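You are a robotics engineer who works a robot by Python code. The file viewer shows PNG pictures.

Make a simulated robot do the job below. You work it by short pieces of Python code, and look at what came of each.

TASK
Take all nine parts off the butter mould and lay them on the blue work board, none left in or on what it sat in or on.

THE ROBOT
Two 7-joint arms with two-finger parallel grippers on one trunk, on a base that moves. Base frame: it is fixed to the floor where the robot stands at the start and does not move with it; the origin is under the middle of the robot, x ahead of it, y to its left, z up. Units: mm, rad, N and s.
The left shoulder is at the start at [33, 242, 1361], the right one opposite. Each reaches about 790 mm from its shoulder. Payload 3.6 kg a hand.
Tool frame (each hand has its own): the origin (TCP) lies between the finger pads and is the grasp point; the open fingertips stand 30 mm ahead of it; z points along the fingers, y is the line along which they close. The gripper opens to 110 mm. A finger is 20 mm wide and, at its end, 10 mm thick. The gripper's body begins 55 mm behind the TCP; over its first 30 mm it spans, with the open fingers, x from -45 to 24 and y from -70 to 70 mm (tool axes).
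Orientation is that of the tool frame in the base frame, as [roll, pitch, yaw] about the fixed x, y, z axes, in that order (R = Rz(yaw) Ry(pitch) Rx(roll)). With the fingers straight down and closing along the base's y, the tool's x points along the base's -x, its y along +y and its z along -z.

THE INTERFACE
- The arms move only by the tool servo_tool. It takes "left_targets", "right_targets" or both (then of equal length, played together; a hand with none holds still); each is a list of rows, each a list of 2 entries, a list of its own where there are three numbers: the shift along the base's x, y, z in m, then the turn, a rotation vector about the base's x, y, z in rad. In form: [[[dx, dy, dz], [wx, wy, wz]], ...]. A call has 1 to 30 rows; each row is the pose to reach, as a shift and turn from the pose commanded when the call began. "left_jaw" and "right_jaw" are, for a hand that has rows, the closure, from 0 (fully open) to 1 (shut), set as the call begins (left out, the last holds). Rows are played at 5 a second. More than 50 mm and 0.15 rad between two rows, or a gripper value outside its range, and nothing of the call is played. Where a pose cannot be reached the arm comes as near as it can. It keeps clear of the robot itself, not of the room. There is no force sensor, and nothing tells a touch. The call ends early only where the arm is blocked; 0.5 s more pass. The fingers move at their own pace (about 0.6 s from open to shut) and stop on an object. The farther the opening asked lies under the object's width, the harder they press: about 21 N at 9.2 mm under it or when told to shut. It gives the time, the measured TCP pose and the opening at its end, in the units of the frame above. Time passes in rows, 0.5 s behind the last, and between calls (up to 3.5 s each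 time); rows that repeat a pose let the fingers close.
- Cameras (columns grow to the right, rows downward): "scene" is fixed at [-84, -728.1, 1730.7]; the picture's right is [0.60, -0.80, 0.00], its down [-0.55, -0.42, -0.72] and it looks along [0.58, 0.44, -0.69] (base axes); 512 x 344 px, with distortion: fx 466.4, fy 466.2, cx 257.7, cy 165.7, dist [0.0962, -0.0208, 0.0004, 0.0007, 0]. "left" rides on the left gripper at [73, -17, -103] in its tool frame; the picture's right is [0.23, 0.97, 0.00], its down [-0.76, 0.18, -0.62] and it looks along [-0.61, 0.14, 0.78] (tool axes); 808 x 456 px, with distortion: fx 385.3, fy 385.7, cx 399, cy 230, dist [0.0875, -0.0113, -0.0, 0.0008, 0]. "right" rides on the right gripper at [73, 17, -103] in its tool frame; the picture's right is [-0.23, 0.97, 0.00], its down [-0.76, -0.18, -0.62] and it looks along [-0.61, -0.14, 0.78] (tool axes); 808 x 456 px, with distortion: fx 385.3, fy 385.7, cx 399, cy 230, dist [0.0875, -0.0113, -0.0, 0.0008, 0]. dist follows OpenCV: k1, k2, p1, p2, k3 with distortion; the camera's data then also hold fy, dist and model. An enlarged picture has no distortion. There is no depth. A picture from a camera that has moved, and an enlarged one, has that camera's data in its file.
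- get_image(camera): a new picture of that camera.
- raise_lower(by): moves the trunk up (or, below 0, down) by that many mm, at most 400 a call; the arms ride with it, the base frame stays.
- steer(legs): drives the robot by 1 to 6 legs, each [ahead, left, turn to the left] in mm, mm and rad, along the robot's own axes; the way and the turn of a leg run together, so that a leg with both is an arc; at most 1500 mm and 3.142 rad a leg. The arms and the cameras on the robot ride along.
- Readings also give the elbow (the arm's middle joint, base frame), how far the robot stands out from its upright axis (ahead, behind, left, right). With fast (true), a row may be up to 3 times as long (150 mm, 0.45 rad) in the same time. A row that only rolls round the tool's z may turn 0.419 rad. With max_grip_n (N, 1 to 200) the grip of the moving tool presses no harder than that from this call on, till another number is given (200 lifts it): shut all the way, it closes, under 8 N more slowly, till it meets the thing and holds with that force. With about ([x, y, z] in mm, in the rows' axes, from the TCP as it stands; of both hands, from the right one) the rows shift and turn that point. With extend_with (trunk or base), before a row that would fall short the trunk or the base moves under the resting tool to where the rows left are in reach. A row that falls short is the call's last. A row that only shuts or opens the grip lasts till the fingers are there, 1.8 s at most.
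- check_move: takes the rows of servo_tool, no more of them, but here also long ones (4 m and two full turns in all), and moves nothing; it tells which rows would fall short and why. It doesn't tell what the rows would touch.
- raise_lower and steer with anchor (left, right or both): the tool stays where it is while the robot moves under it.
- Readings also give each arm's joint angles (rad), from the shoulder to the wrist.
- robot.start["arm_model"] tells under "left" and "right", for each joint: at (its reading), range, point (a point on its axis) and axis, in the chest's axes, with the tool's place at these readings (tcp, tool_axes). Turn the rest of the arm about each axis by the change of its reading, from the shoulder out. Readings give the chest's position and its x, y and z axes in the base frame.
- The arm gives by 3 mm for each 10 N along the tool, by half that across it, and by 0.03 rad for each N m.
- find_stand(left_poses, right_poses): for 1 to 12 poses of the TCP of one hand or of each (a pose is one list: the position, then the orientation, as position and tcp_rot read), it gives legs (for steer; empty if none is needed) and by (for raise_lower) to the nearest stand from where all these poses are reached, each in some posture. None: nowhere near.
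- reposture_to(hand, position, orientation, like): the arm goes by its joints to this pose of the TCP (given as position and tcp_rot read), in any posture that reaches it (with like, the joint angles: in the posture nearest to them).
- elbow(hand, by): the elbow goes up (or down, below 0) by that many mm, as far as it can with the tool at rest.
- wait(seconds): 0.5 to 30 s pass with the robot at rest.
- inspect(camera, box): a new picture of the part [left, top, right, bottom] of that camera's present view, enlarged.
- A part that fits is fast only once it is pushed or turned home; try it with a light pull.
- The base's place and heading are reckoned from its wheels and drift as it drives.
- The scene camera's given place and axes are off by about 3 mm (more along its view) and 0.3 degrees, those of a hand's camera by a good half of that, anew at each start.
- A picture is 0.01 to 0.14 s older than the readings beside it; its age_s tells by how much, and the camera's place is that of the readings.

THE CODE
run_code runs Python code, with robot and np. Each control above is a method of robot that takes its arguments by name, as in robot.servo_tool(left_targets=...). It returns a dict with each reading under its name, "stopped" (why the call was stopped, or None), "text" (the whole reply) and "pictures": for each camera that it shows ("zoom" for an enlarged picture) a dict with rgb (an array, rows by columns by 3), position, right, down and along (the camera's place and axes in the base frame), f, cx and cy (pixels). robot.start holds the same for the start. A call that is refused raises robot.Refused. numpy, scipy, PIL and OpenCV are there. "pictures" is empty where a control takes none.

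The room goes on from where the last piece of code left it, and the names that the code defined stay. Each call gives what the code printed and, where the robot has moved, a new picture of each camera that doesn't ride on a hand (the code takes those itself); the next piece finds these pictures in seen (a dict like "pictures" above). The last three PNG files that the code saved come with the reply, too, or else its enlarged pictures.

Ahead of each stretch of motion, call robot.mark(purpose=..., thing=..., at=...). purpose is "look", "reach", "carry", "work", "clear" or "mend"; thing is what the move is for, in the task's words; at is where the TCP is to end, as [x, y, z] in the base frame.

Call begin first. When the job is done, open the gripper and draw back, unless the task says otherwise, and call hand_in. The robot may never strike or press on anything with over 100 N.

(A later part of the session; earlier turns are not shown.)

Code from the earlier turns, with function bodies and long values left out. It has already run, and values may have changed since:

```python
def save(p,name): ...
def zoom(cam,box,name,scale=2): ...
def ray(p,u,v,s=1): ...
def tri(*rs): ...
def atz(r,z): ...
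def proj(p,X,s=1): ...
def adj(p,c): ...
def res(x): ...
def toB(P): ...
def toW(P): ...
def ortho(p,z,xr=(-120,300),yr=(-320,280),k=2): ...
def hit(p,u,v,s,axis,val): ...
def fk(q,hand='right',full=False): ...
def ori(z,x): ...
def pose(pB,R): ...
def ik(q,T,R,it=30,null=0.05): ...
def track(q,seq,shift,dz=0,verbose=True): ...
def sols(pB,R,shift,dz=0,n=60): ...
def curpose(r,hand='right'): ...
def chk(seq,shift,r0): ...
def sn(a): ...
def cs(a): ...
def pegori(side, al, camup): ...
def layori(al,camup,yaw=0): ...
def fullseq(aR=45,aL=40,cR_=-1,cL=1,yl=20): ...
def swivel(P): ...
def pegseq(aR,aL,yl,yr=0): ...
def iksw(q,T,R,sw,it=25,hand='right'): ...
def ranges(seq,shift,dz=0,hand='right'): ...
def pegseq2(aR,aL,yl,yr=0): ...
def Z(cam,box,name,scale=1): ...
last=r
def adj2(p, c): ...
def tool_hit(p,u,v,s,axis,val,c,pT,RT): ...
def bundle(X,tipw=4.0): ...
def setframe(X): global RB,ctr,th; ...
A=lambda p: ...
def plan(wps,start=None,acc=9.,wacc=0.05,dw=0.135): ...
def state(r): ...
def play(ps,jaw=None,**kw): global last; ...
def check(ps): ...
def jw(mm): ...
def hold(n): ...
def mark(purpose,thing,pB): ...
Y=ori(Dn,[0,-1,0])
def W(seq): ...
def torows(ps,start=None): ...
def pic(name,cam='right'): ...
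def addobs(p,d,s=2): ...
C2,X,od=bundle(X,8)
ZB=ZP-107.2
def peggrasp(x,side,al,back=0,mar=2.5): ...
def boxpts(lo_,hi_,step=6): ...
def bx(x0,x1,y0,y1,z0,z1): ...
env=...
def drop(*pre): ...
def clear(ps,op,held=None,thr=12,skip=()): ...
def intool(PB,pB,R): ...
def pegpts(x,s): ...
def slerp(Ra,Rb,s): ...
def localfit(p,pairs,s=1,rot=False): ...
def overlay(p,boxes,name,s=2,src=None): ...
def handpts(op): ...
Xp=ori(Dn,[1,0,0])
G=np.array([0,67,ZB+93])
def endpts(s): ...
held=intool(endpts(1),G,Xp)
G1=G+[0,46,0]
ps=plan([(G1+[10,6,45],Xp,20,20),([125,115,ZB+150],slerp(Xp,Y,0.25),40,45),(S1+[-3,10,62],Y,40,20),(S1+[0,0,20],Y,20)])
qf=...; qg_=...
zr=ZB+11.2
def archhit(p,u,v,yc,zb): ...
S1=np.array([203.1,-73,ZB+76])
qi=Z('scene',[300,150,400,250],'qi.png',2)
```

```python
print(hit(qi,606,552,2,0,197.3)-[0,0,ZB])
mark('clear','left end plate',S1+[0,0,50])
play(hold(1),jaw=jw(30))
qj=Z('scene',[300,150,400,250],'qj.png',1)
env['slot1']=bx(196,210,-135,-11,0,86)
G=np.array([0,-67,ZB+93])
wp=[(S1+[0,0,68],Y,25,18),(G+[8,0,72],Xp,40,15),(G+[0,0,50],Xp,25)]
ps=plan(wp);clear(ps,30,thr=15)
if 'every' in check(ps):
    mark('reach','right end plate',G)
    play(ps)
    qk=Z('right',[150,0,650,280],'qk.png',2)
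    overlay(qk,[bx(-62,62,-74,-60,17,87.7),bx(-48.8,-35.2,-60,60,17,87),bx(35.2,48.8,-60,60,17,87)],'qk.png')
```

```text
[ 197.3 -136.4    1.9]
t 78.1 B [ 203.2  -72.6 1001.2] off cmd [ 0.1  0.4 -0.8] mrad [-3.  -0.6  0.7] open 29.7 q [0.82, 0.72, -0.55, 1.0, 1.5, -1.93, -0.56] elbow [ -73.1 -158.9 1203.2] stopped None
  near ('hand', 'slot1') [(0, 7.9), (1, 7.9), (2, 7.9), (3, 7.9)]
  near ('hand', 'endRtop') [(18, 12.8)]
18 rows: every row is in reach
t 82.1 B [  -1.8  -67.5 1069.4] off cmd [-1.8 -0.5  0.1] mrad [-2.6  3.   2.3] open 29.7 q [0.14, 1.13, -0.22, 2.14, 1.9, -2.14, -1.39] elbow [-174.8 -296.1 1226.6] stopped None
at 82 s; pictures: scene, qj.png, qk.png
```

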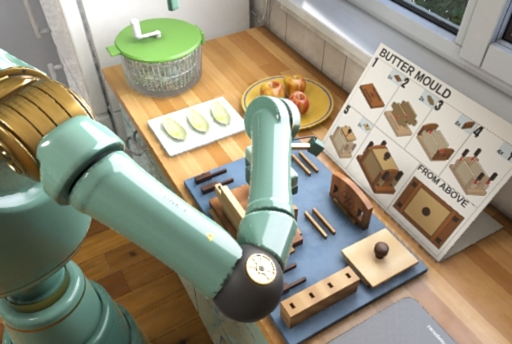

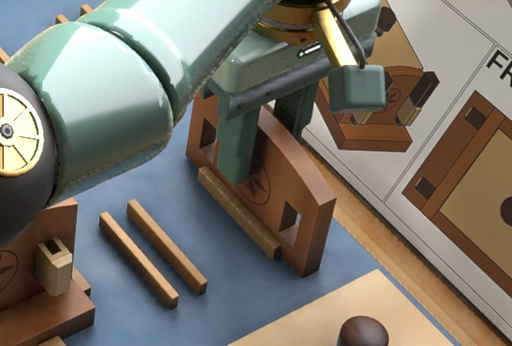

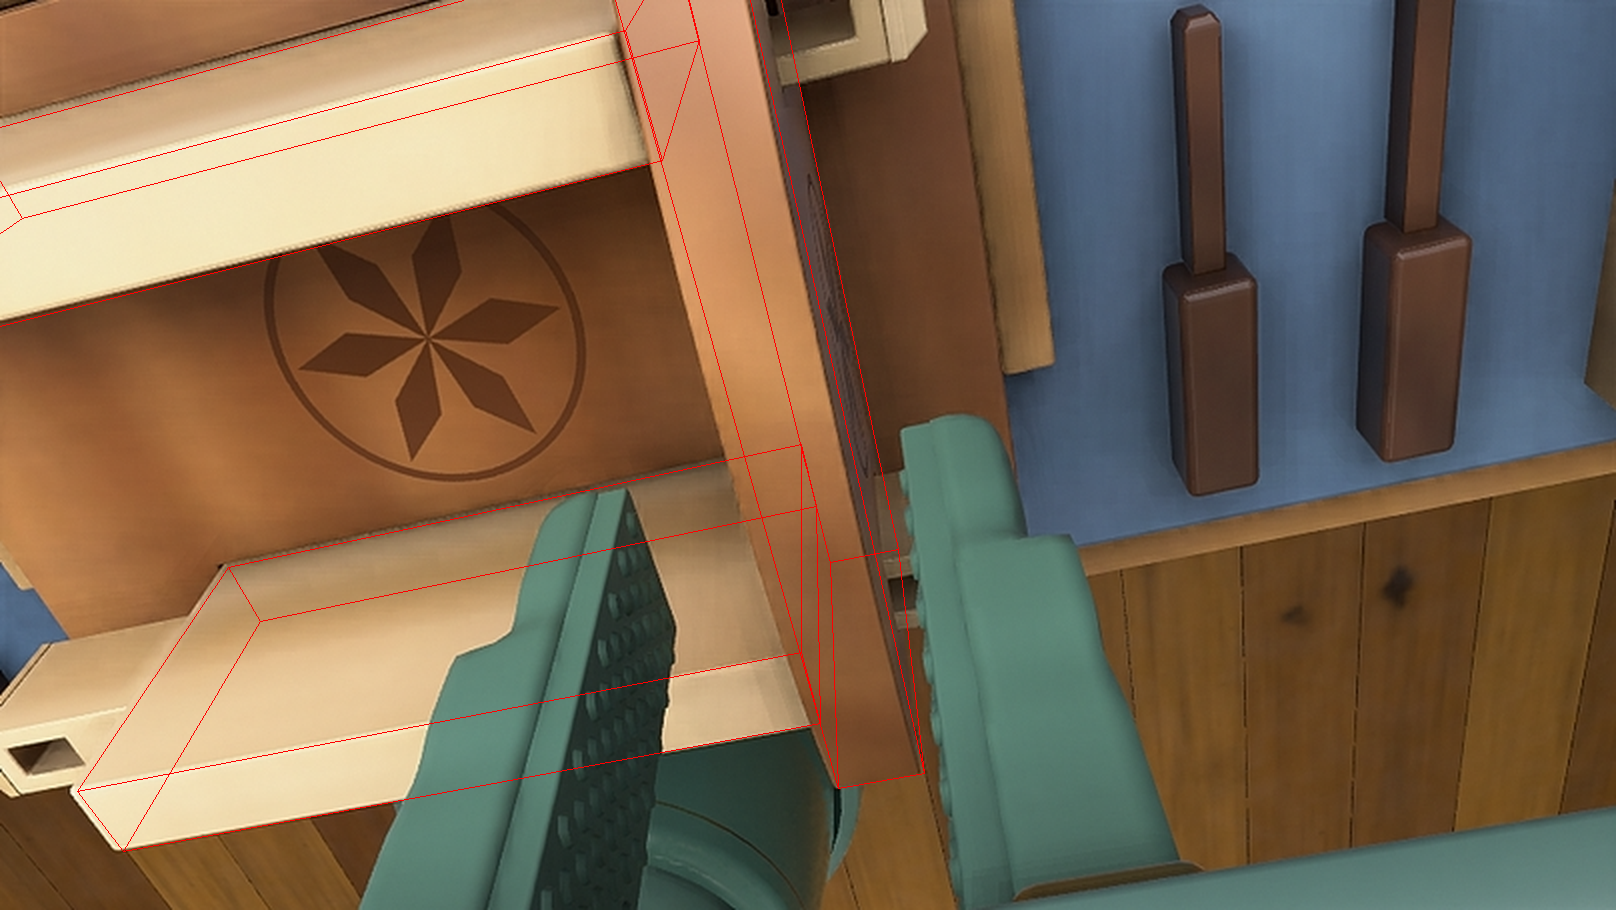

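```python
G=np.array([0,-66.8,ZB+93])
play(plan([(G,Xp,16)]))
play(hold(1),jaw=1)
mark('work','right end plate',G+[0,-46,0])
play(plan([(G+[0,-46,0.3],Xp,7)]))
ql=pic('ql.png')
held=intool(endpts(-1),G,Xp);drop('endR')
S2=np.array([123.0,-73,ZB+76]);G1=G+[0,-46,0]
ps=plan([(G1+[6,-6,55],Xp,20,20),([95,-120,ZB+160],slerp(Xp,Y,0.45),40,35),(S2+[0,-3,62],Y,40,20),(S2+[0,0,20],Y,20)])
clear(ps,13.7,held,thr=20);check(ps)
```

```text
t 83.4 B [  -0.3  -67.1 1018.5] off cmd [-0.3 -0.3 -0.8] mrad [-2.6  5.   1.3] open 29.7 q [0.06, 1.0, -0.2, 2.06, 1.71, -2.09, -1.51] elbow [-194.5 -279.1 1192. ] stopped None
t 84.0 B [  -0.2  -68.4 1018.7] off cmd [-0.2 -1.6 -0.6] mrad [-2.6  5.   1.3] open 13.7 q [0.06, 1.0, -0.2, 2.06, 1.71, -2.09, -1.51] elbow [-194.5 -279.1 1192. ] stopped None
t 86.1 B [   0.  -114.  1019.1] off cmd [ 0.  -1.2 -0.5] mrad [-2.6  5.   2.3] open 13.7 q [-0.14, 1.06, 0.0, 2.04, 1.7, -2.01, -1.67] elbow [-216.9 -304.6 1206.5] stopped None
  near ('part', 'board') [(0, 17.3)]
  near ('part', 'base') [(0, 6.0), (1, 8.0), (2, 19.6)]
  near ('part', 'cleaty') [(0, 7.3), (1, 11.7)]
  near ('part', 'sidefartenon') [(0, 10.0), (1, 10.5), (2, 11.9), (3, 14.1), (4, 17.7), (5, 18.7), (6, 15.9), (7, 13.1), (8, 13.9), (9, 13.5), (10, 12.6), (11, 18.7)]
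  near ('part', 'sideneartenon') [(0, 10.0), (1, 10.5), (2, 11.9), (3, 14.0), (4, 12.3), (5, 11.4)]
  near ('part', 'lie1') [(0, 13.1), (1, 13.8)]
  near ('part', 'sidefar') [(8, 18.1), (9, 8.6), (10, 8.9), (11, 16.2)]
  near ('part', 'rail111_-75') [(17, 13.2), (18, 8.8)]
  near ('part', 'rail133_-75') [(17, 13.2), (18, 8.7)]
18 rows: every row is in reach
at 86 s; pictures: scene, ql.png
```

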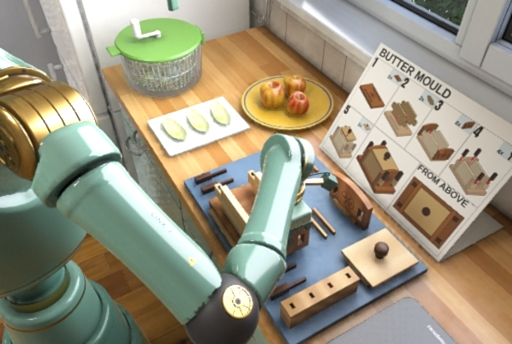

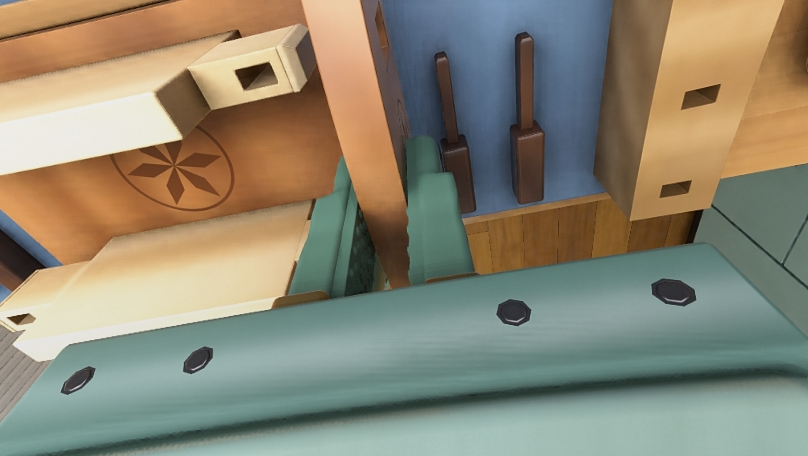

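```python
ps=plan([(G1+[6,-10,60],Xp,20,20),([105,-125,ZB+175],slerp(Xp,Y,0.35),40,35),(S2+[0,-3,66],Y,40,20),(S2+[0,0,20],Y,20)])
clear(ps,13.7,held,thr=16)
if 'every' in check(ps):
    mark('carry','right end plate',S2)
    play(ps)
    qm=Z('right',[230,0,560,270],'qm.png',2)
    qn=Z('scene',[280,170,380,270],'qn.png',2)
```

```text
near ('part', 'base') [(0, 6.0), (1, 8.1)]
  near ('part', 'cleaty') [(0, 7.3), (1, 11.5)]
  near ('part', 'sidefartenon') [(0, 10.0), (1, 10.7), (2, 12.8), (3, 16.0)]
  near ('part', 'sideneartenon') [(0, 10.0), (1, 10.7), (2, 12.8), (3, 16.0)]
  near ('part', 'lie1') [(0, 13.1), (1, 13.5)]
  near ('part', 'rail111_-75') [(18, 13.1), (19, 8.8)]
  near ('part', 'rail133_-75') [(18, 13.0), (19, 8.7)]
19 rows: every row is in reach
t 90.1 B [ 123.2  -74.6 1021.8] off cmd [ 0.2 -1.6 -0.5] mrad [-2.   2.6  2.7] open 13.7 q [0.56, 0.95, -0.52, 1.53, 1.71, -2.02, -0.24] elbow [-118.6 -230.7 1205.9] stopped None
at 90 s; pictures: scene, qm.png, qn.png
```

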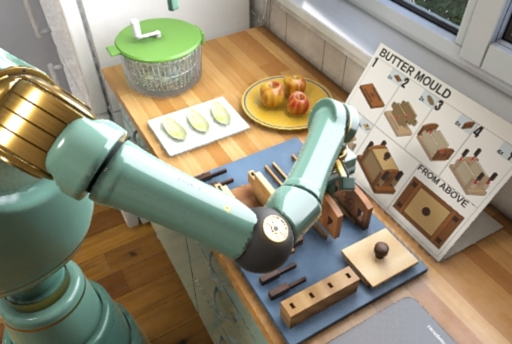

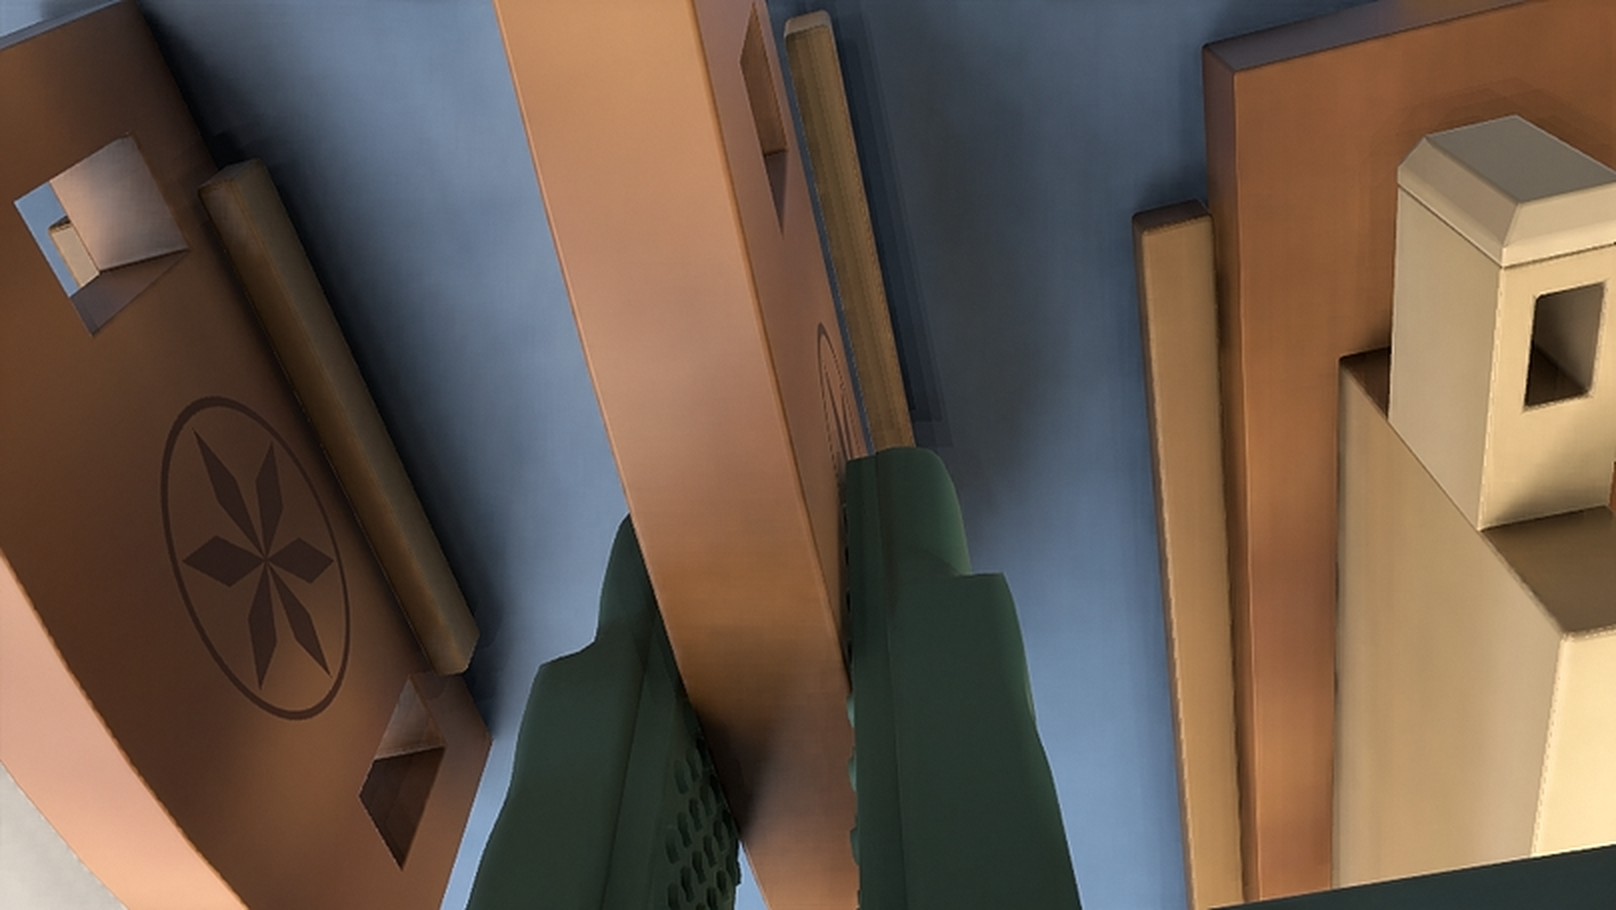

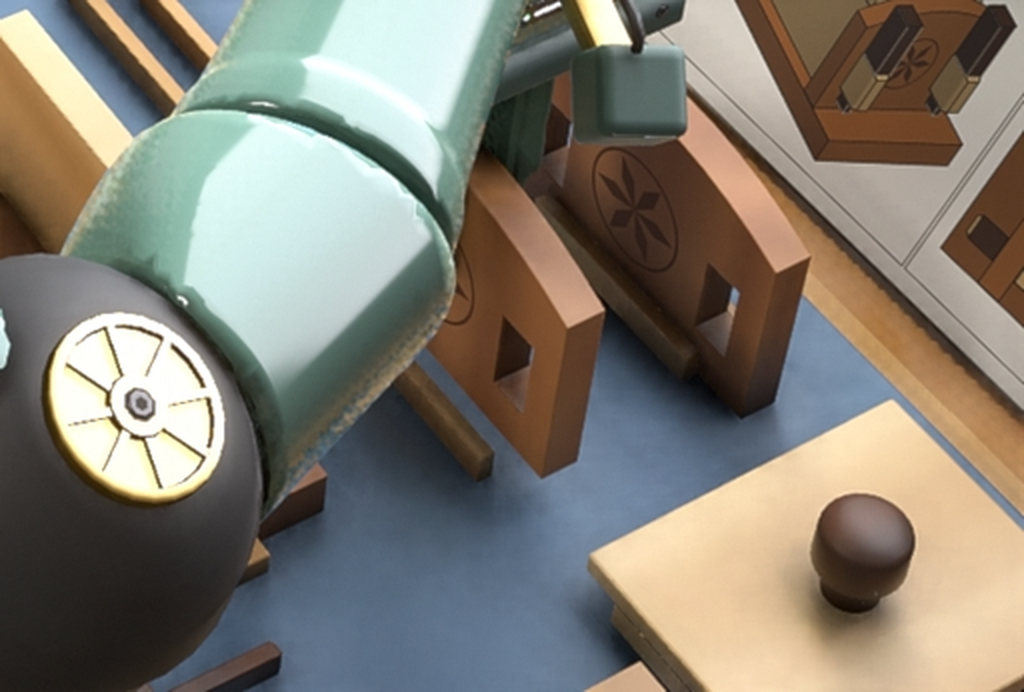

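```python
print('rail',[hit(qm,u,v,2,2,zr) for u,v in[(785,35),(832,26),(916,446)]],'plate',[hit(qm,u,v,2,2,ZB+20) for u,v in[(767,0),(867,455)]])
play(plan([(S2+[0,0,-0.5],Y,5)]))
qo=Z('scene',[280,170,380,270],'qo.png',2)
qp=Z('right',[230,0,560,270],'qp.png',1)
```

```text
rail [array([ 114.8, -114.9,  937.5]), array([ 108.9, -114.6,  937.5]), array([108.8, -57.8, 937.5])] plate [array([ 115.4, -120.3,  946.3]), array([115.6, -62.1, 946.3])]
t 91.6 B [ 123.   -72.9 1001.9] off cmd [-0.   0.1  0.1] mrad [-0.   2.6  2.7] open 13.7 q [0.54, 0.92, -0.52, 1.5, 1.65, -1.96, -0.28] elbow [-122.1 -227.9 1197.9] stopped None
at 92 s; pictures: scene, qo.png, qp.png
```

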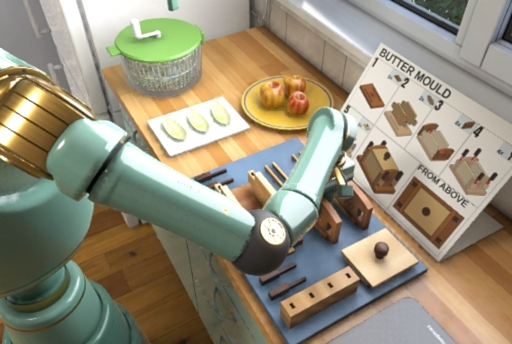

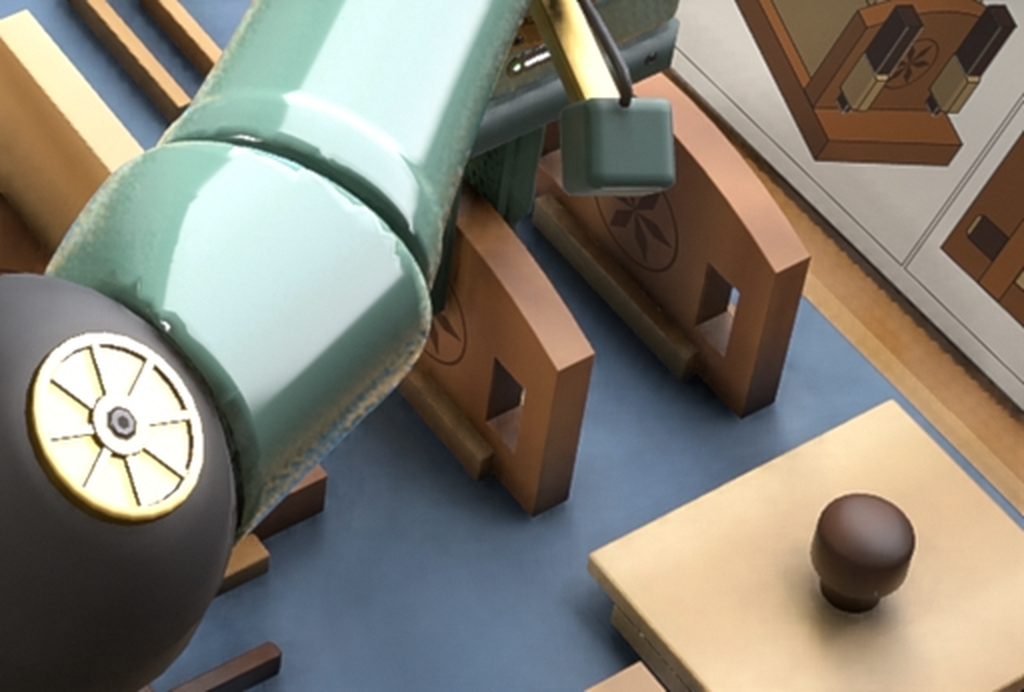

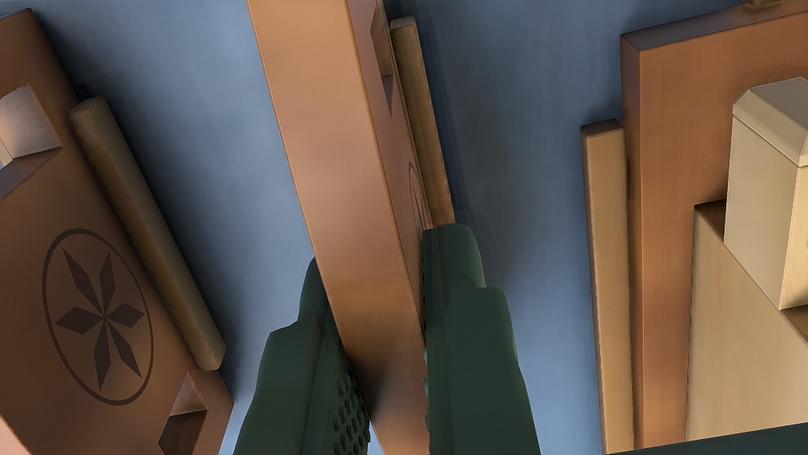

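```python
mark('clear','right end plate',S2+[0,0,50])
play(hold(1),jaw=jw(30))
env['slot2']=bx(116,130,-135,-11,0,86)
G=np.array([42,0,ZB+80])
wp=[(S2+[0,0,68],Y,25,18),(G+[3,-3,66],Y,35,12),(G+[0,0,47],Y,22)]
ps=plan(wp);clear(ps,30,thr=15)
if 'every' in check(ps):
    mark('reach','far side wall',G)
    play(ps)
    qq=Z('right',[150,0,650,280],'qq.png',2)
    overlay(qq,[bx(-48.8,-35.2,-60,60,17,87),bx(35.2,48.8,-60,60,17,87)],'qq.png')
```

```text
t 92.2 B [ 122.7  -73.1 1001.9] off cmd [-0.3 -0.1  0.1] mrad [-0.   2.6  4.7] open 29.7 q [0.54, 0.92, -0.52, 1.5, 1.65, -1.96, -0.28] elbow [-122.8 -229.8 1197.9] stopped None
  near ('hand', 'slot2') [(0, 8.0), (1, 8.0), (2, 8.0), (3, 8.0)]
  near ('hand', 'sidefar') [(10, 12.9)]
10 rows: every row is in reach
t 94.7 B [  42.3   -1.9 1054.3] off cmd [ 0.3 -1.9  1. ] mrad [-0.   4.6  4.7] open 29.7 q [0.58, 1.0, -0.66, 1.94, 1.84, -2.12, 0.22] elbow [-119.2 -242.  1216.5] stopped None
at 95 s; pictures: scene, qq.png
```

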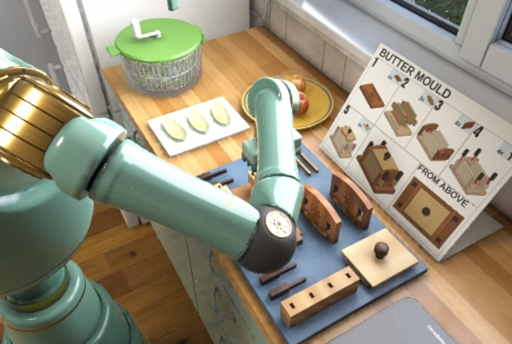

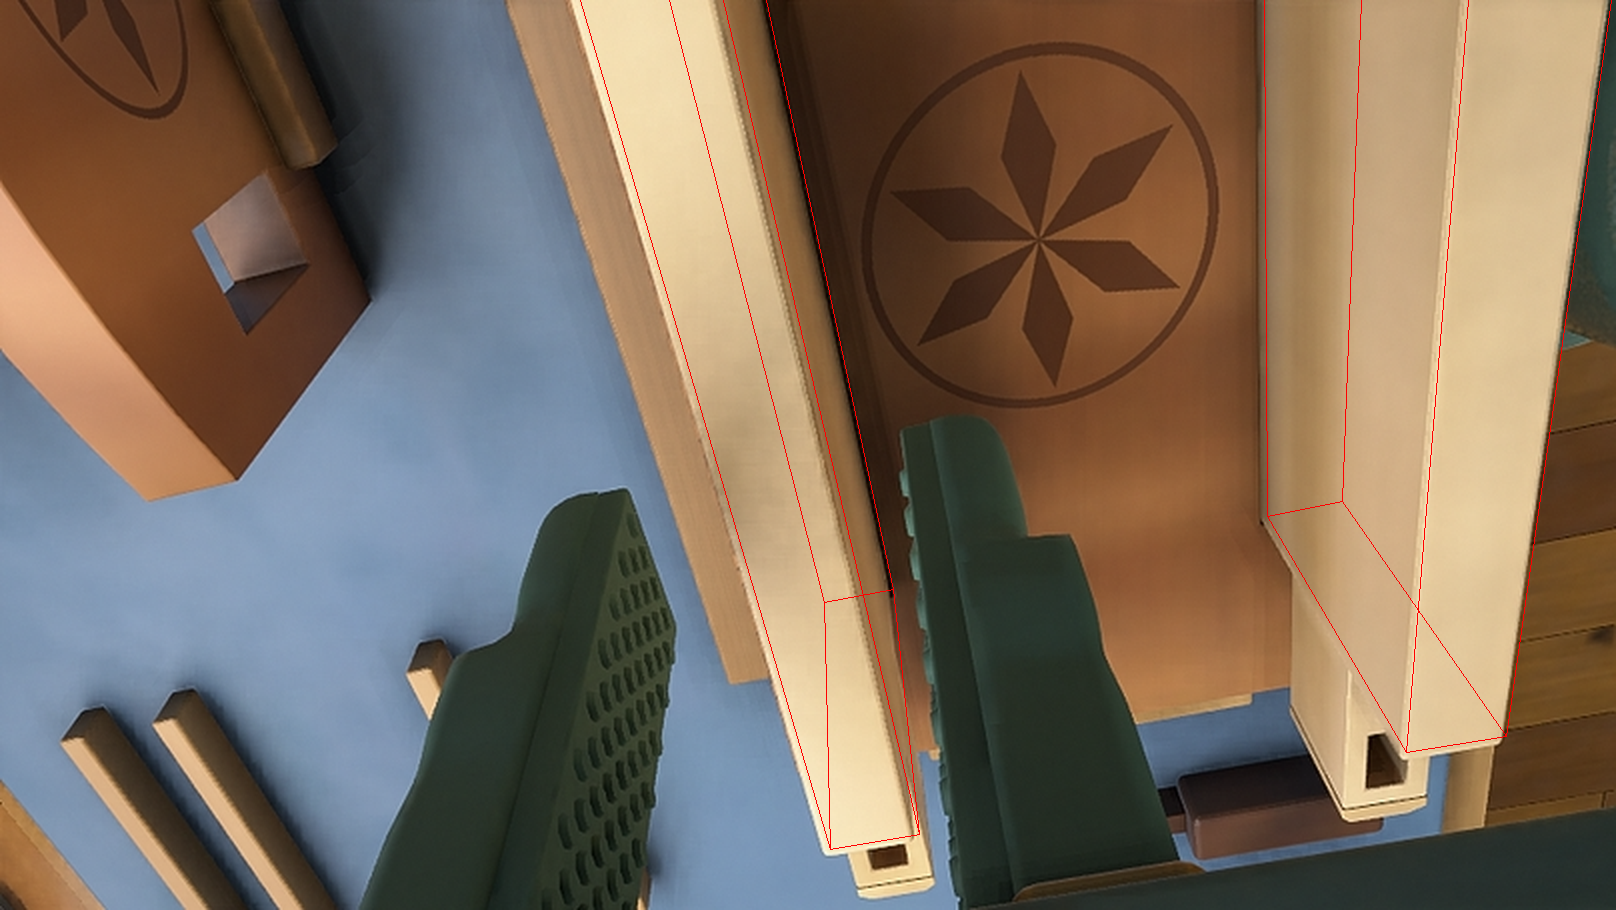

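```python
G=np.array([42.6,0,ZB+80])
play(plan([(G,Y,16)]))
play(hold(1),jaw=1)
mark('work','far side wall',G+[0,0,25])
play(plan([(G+[0,0,25],Y,7)]))
qr=Z('right',[150,0,650,280],'qr.png',2)
qs=pic('qs.png')
```

```text
t 96.0 B [  41.2    0.1 1005.5] off cmd [-1.4  0.1 -0.8] mrad [-0.   4.6  2.7] open 29.7 q [0.48, 0.92, -0.63, 1.86, 1.67, -2.03, 0.11] elbow [-133.1 -228.8 1190.9] stopped None
t 96.6 B [  42.1    1.9 1005.5] off cmd [-0.5  1.9 -0.8] mrad [-0.   4.6  2.7] open 13.8 q [0.48, 0.92, -0.63, 1.86, 1.67, -2.03, 0.11] elbow [-133.3 -230.9 1189.4] stopped None
t 97.9 B [  43.3   -0.1 1031.2] off cmd [ 0.7 -0.1 -0.1] mrad [-0.   2.6  4.7] open 13.9 q [0.53, 0.96, -0.64, 1.9, 1.76, -2.08, 0.17] elbow [-126.9 -233.3 1204.8] stopped None
at 98 s; pictures: scene, qr.png, qs.png
```

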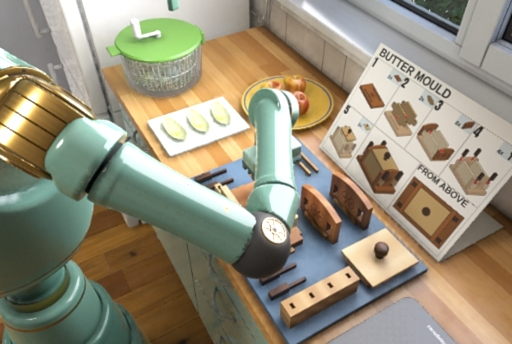

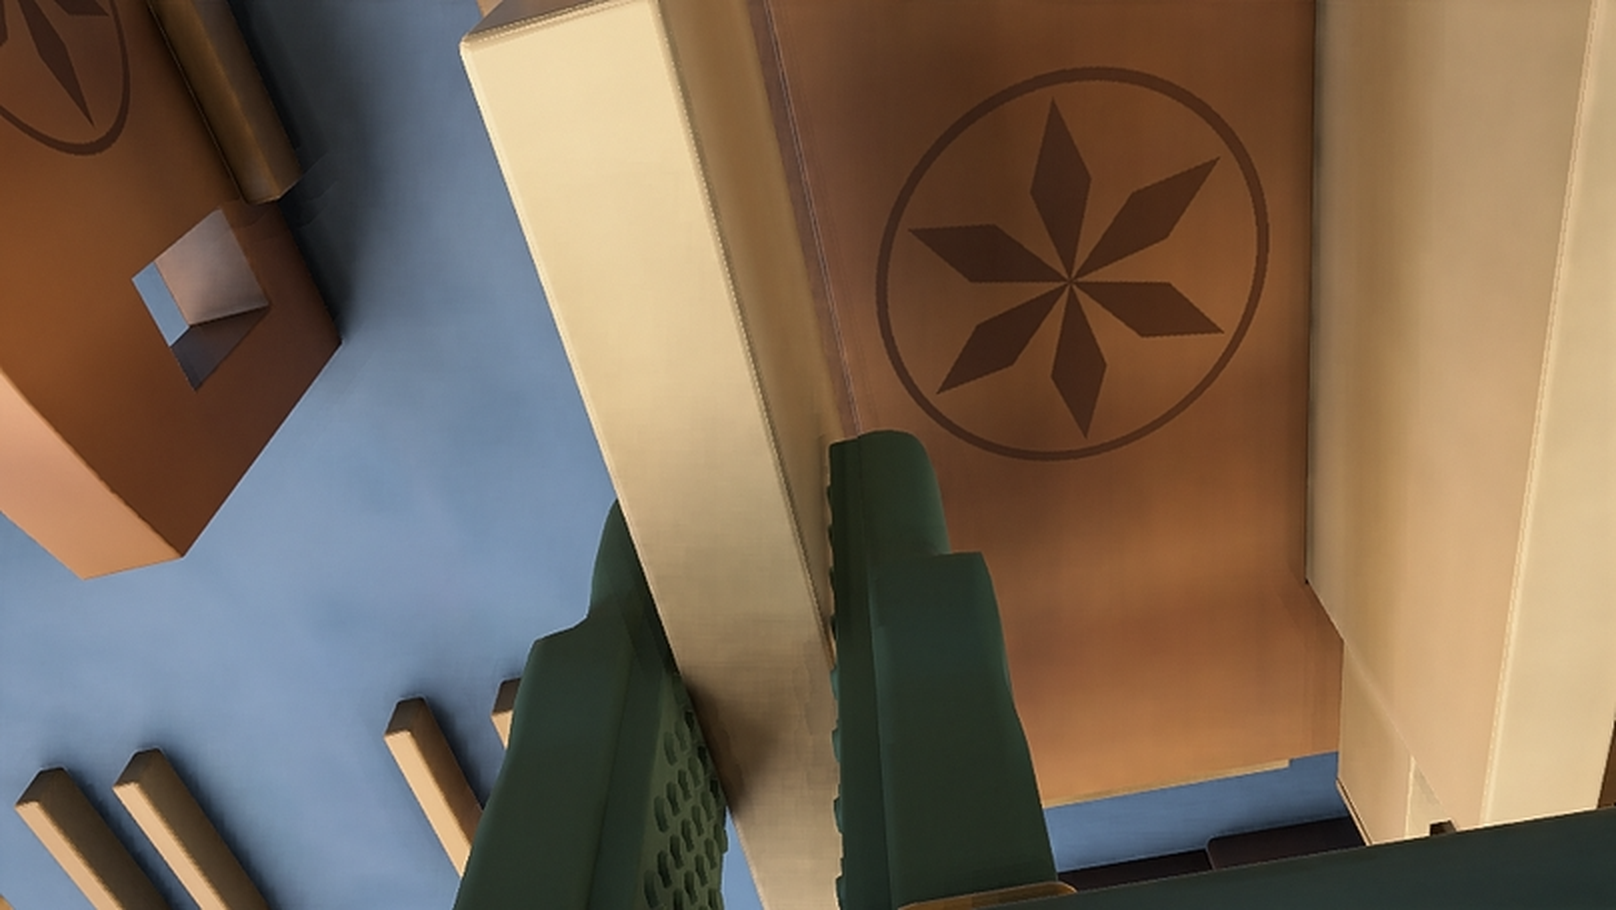

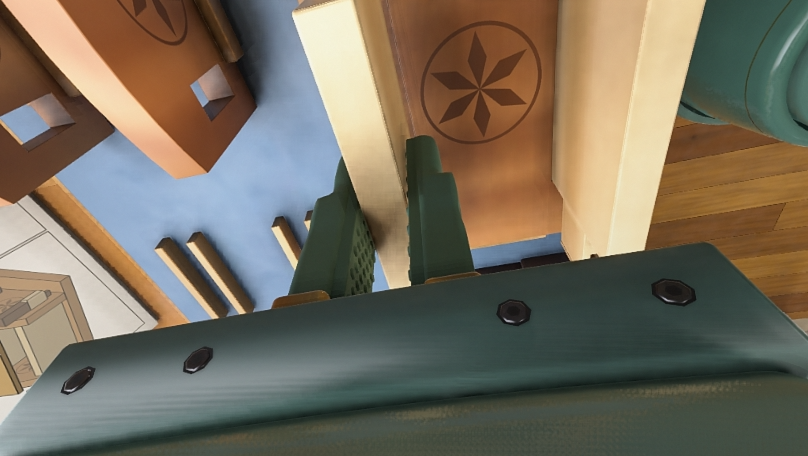

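```python
def sidepts(x,d=10):return np.vstack([boxpts(*bx(x-6.9,x+6.9,-60,60,17-d,87),7),boxpts(*bx(x-6.9,x+6.9,-97,97,37,67),7)])
held=intool(sidepts(42.6),G,Y);drop('sidefar')
S3=np.array([203.0,101,ZB+97])
ps=plan([([62,108,ZB+118],Y,35,35),(S3+[-8,5,16],Y,35,14),(S3,Y,18)])
clear(ps,13.8,held,thr=18)
if 'every' in check(ps):
    mark('carry','far side wall',S3-[0,0,26])
    play(ps)
    qt=Z('right',[230,0,560,270],'qt.png',2)
    qu=Z('scene',[265,115,365,205],'qu.png',2)
```

```text
near ('part', 'base') [(0, 15.0), (1, 15.5), (2, 16.8)]
  near ('part', 'rail191_100') [(11, 16.1), (12, 12.9)]
  near ('part', 'rail212_100') [(11, 16.2), (12, 12.7)]
  near ('part', 'slot1') [(11, 16.1), (12, 15.0)]
12 rows: every row is in reach
t 100.7 B [ 203.6  101.7 1023.7] off cmd [0.6 0.7 0.4] mrad [-2.   4.6  4.6] open 13.9 q [1.04, 0.4, -0.72, 0.86, 1.46, -1.98, -0.31] elbow [ -44.2  -48.9 1217.4] stopped None
at 101 s; pictures: scene, qt.png, qu.png
```

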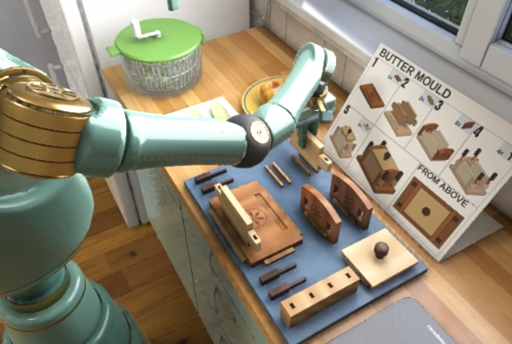

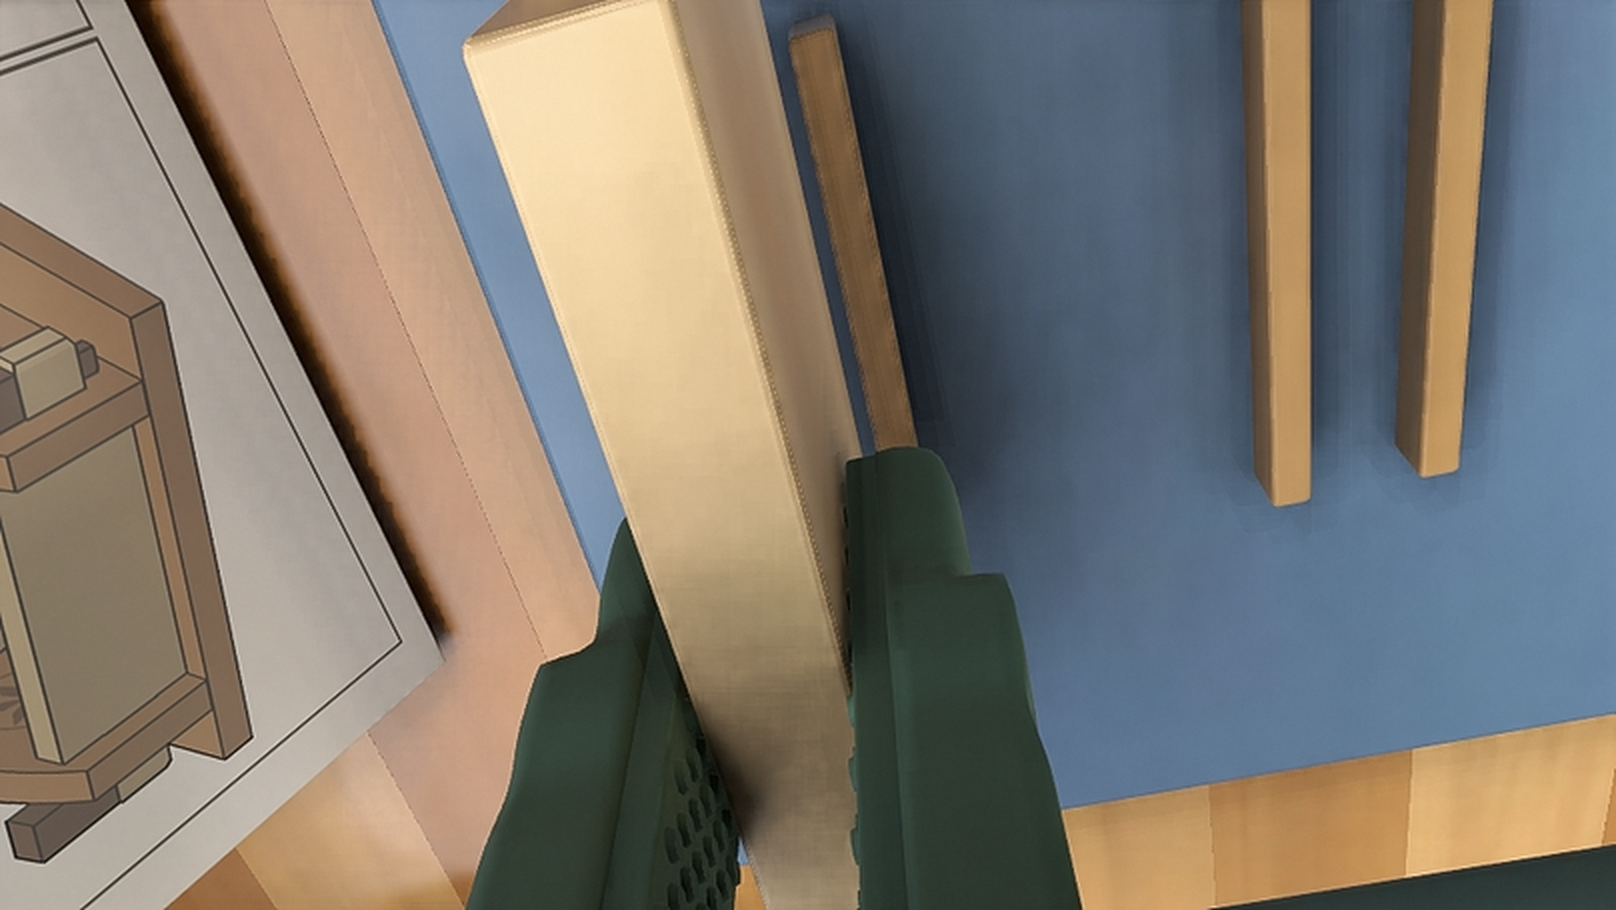

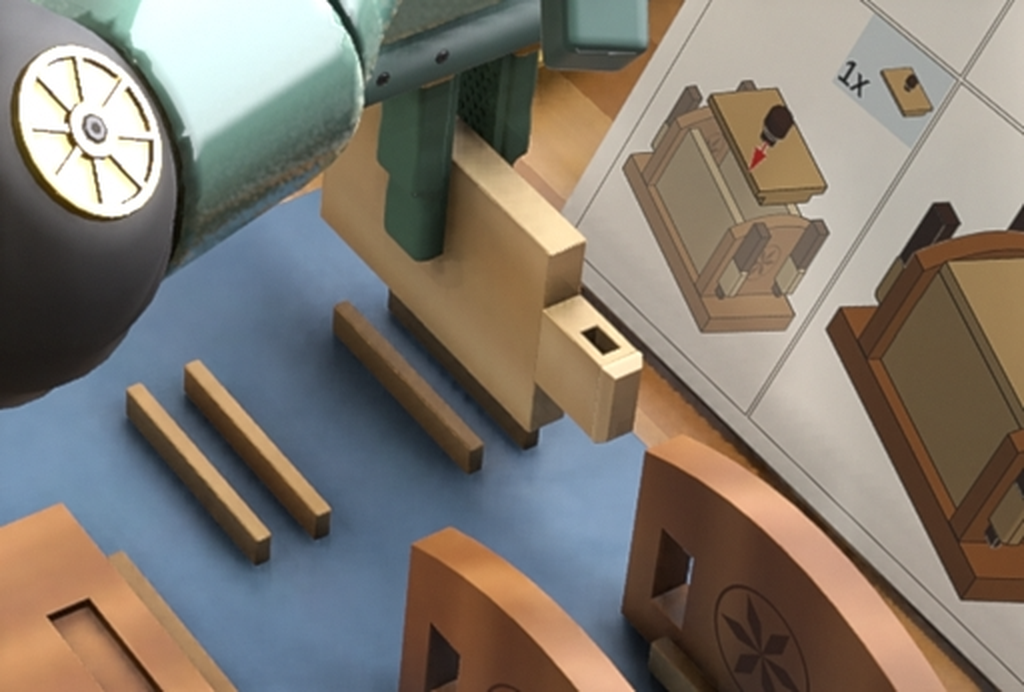

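```python
ztop=ZB+97+7
t=hit(qu,551,257,2,2,ztop);print('top corner',t,hit(qu,585,239,2,2,ztop))
b=hit(qu,531,432,2,0,t[0]);b2=hit(qu,321,215,2,0,t[0]);print('bottom',b,b2,'height',t[2]-b[2])
print('scene rails',[hit(qu,u,v,2,2,zr) for u,v in[(470,452),(484,445)]])
print('hand: rail',[hit(qt,u,v,2,2,zr) for u,v in[(789,39),(835,30),(917,446)]])
print('near rails',[hit(qt,u,v,2,2,zr) for u,v in[(1274,507),(1310,502),(1422,477),(1459,472)]])
print('wall bottom',[hit(qt,u,v,2,2,b[2]) for u,v in[(759,0),(863,455)]],'top',[hit(qt,u,v,2,2,ztop) for u,v in[(464,50),(625,515),(688,90),(848,690)]])
```

```text
top corner [ 197.3   41.3 1030.3] [ 210.9   42.9 1030.3]
bottom [197.3  40.9 958.2] [197.3 161.4 957.9] height 72.08243183592504
scene rails [array([189.2,  59.8, 937.5]), array([194.9,  60.2, 937.5])]
hand: rail [array([194.9,  61.7, 937.5]), array([189.1,  62. , 937.5]), array([189. , 118.8, 937.5])]
near rails [array([136.8, 141.2, 937.5]), array([131.4, 141.6, 937.5]), array([114.6, 141.1, 937.5]), array([109.2, 141.5, 937.5])]
wall bottom [array([196. ,  53.9, 958.2]), array([195.8, 108.8, 958.2])] top [array([ 209.9,   42.7, 1030.3]), array([ 210.1,   76. , 1030.3]), array([ 196.7,   48. , 1030.3]), array([ 196.6,   96.3, 1030.3])]
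at 101 s; pictures: none, as the robot has not moved
```

```python
qv=Z('scene',[235,175,305,245],'qv.png',2)
```

```text
at 101 s; pictures: qv.png
```

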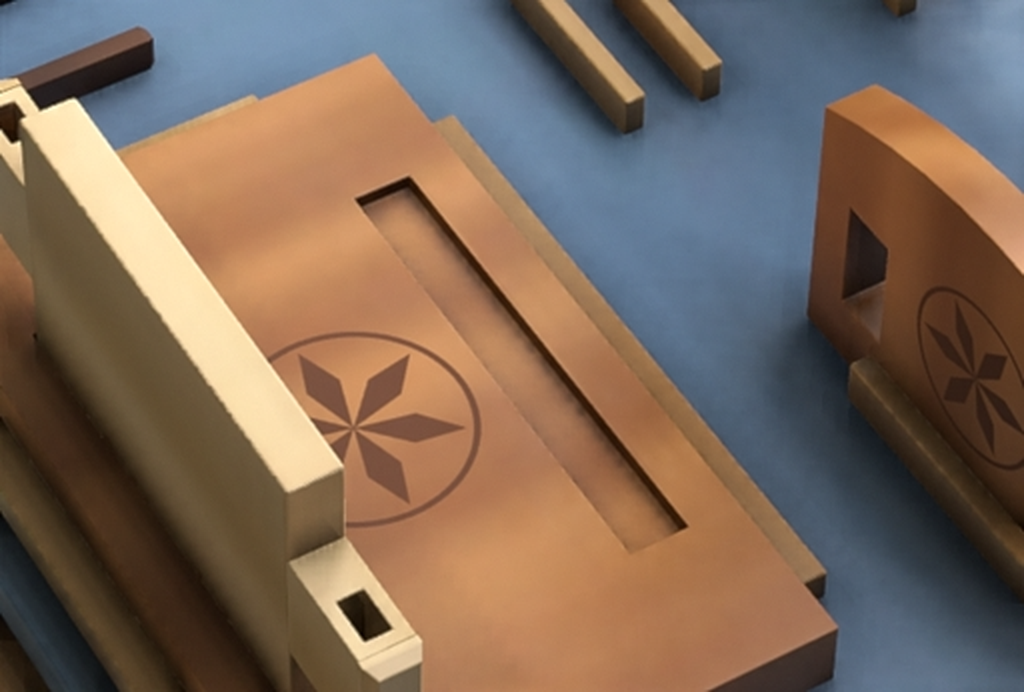

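```python
S3=np.array([203.0,101,ZB+67])
play(plan([(S3+[0,0,15],Y,8),(S3+[0,0,-0.3],Y,5)]))
qw=Z('scene',[265,115,365,205],'qw.png',2)
qx=Z('right',[230,0,560,270],'qx.png',1)
```

```text
t 102.4 B [202.6 100.5 991.9] off cmd [-0.4 -0.5 -1.1] mrad [-2.   4.6  4.6] open 13.9 q [1.02, 0.37, -0.74, 0.77, 1.38, -1.86, -0.4] elbow [ -48.   -38.4 1213.8] stopped None
at 102 s; pictures: scene, qw.png, qx.png
```

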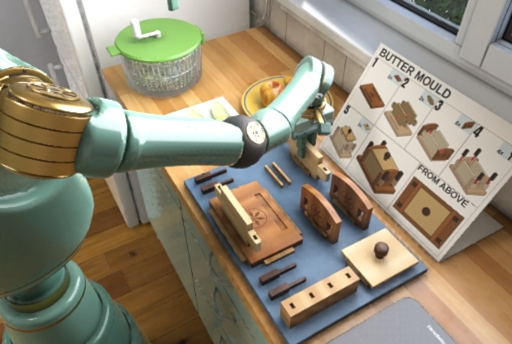

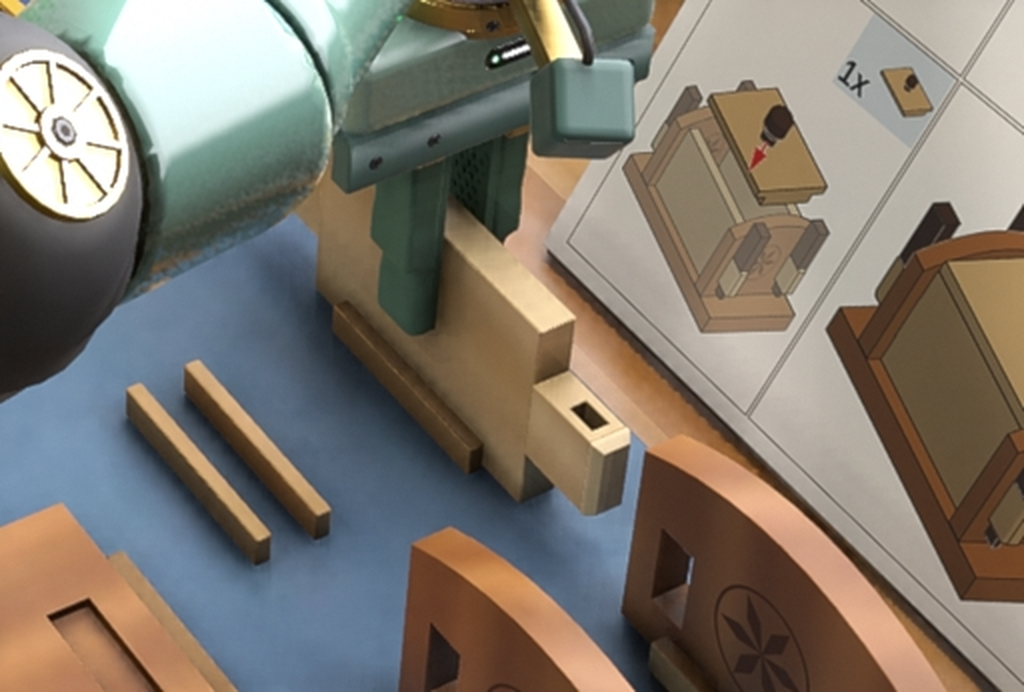

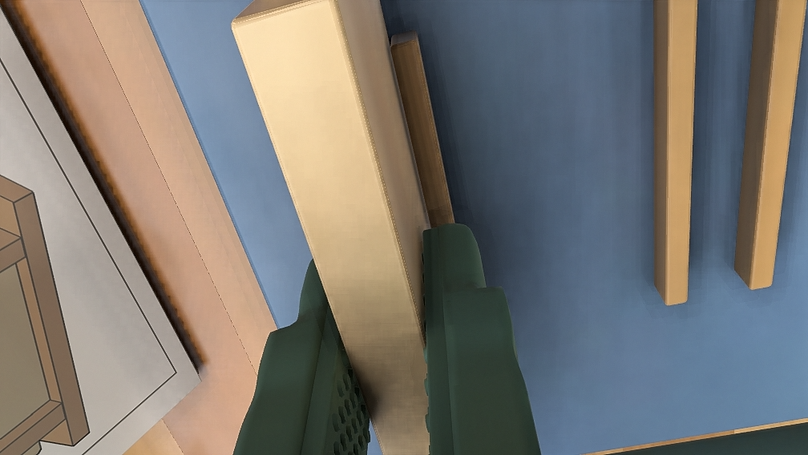

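```python
mark('clear','far side wall',S3+[0,0,50])
play(hold(1),jaw=jw(30))
env['slot3']=bx(196,210,41,161,0,74);env['slot3t']=bx(196,210,4,198,24,54)
G=np.array([-41.7,0,ZB+80])
wp=[(S3+[0,0,66],Y,25,16),(G+[4,2,68],Y,42,12),(G+[0,0,47],Y,22)]
ps=plan(wp);clear(ps,30,thr=15)
if 'every' in check(ps):
    mark('reach','near side wall',G)
    play(ps)
    qy=Z('right',[150,0,650,280],'qy.png',2)
    overlay(qy,[bx(-48.8,-35.2,-60,60,17,87)],'qy.png')
```

```text
t 102.9 B [203.1 100.6 992.4] off cmd [ 0.1 -0.4 -0.6] mrad [-2.   4.6  4.6] open 29.7 q [1.02, 0.37, -0.74, 0.76, 1.38, -1.86, -0.41] elbow [ -49.1  -35.7 1214.6] stopped None
  near ('hand', 'slot3') [(0, 8.0), (1, 8.0), (2, 8.0), (3, 8.0)]
  near ('hand', 'slot3t') [(0, 8.0), (1, 8.0), (2, 8.0)]
  near ('hand', 'sidenear') [(14, 12.7)]
14 rows: every row is in reach
t 106.0 B [ -42.2   -1.  1051.9] off cmd [-0.5 -1.  -1.4] mrad [-2.   4.6  4.6] open 29.7 q [0.43, 1.1, -0.65, 2.25, 1.81, -2.08, 0.43] elbow [-140.7 -269.5 1226.9] stopped None
at 106 s; pictures: scene, qy.png
```

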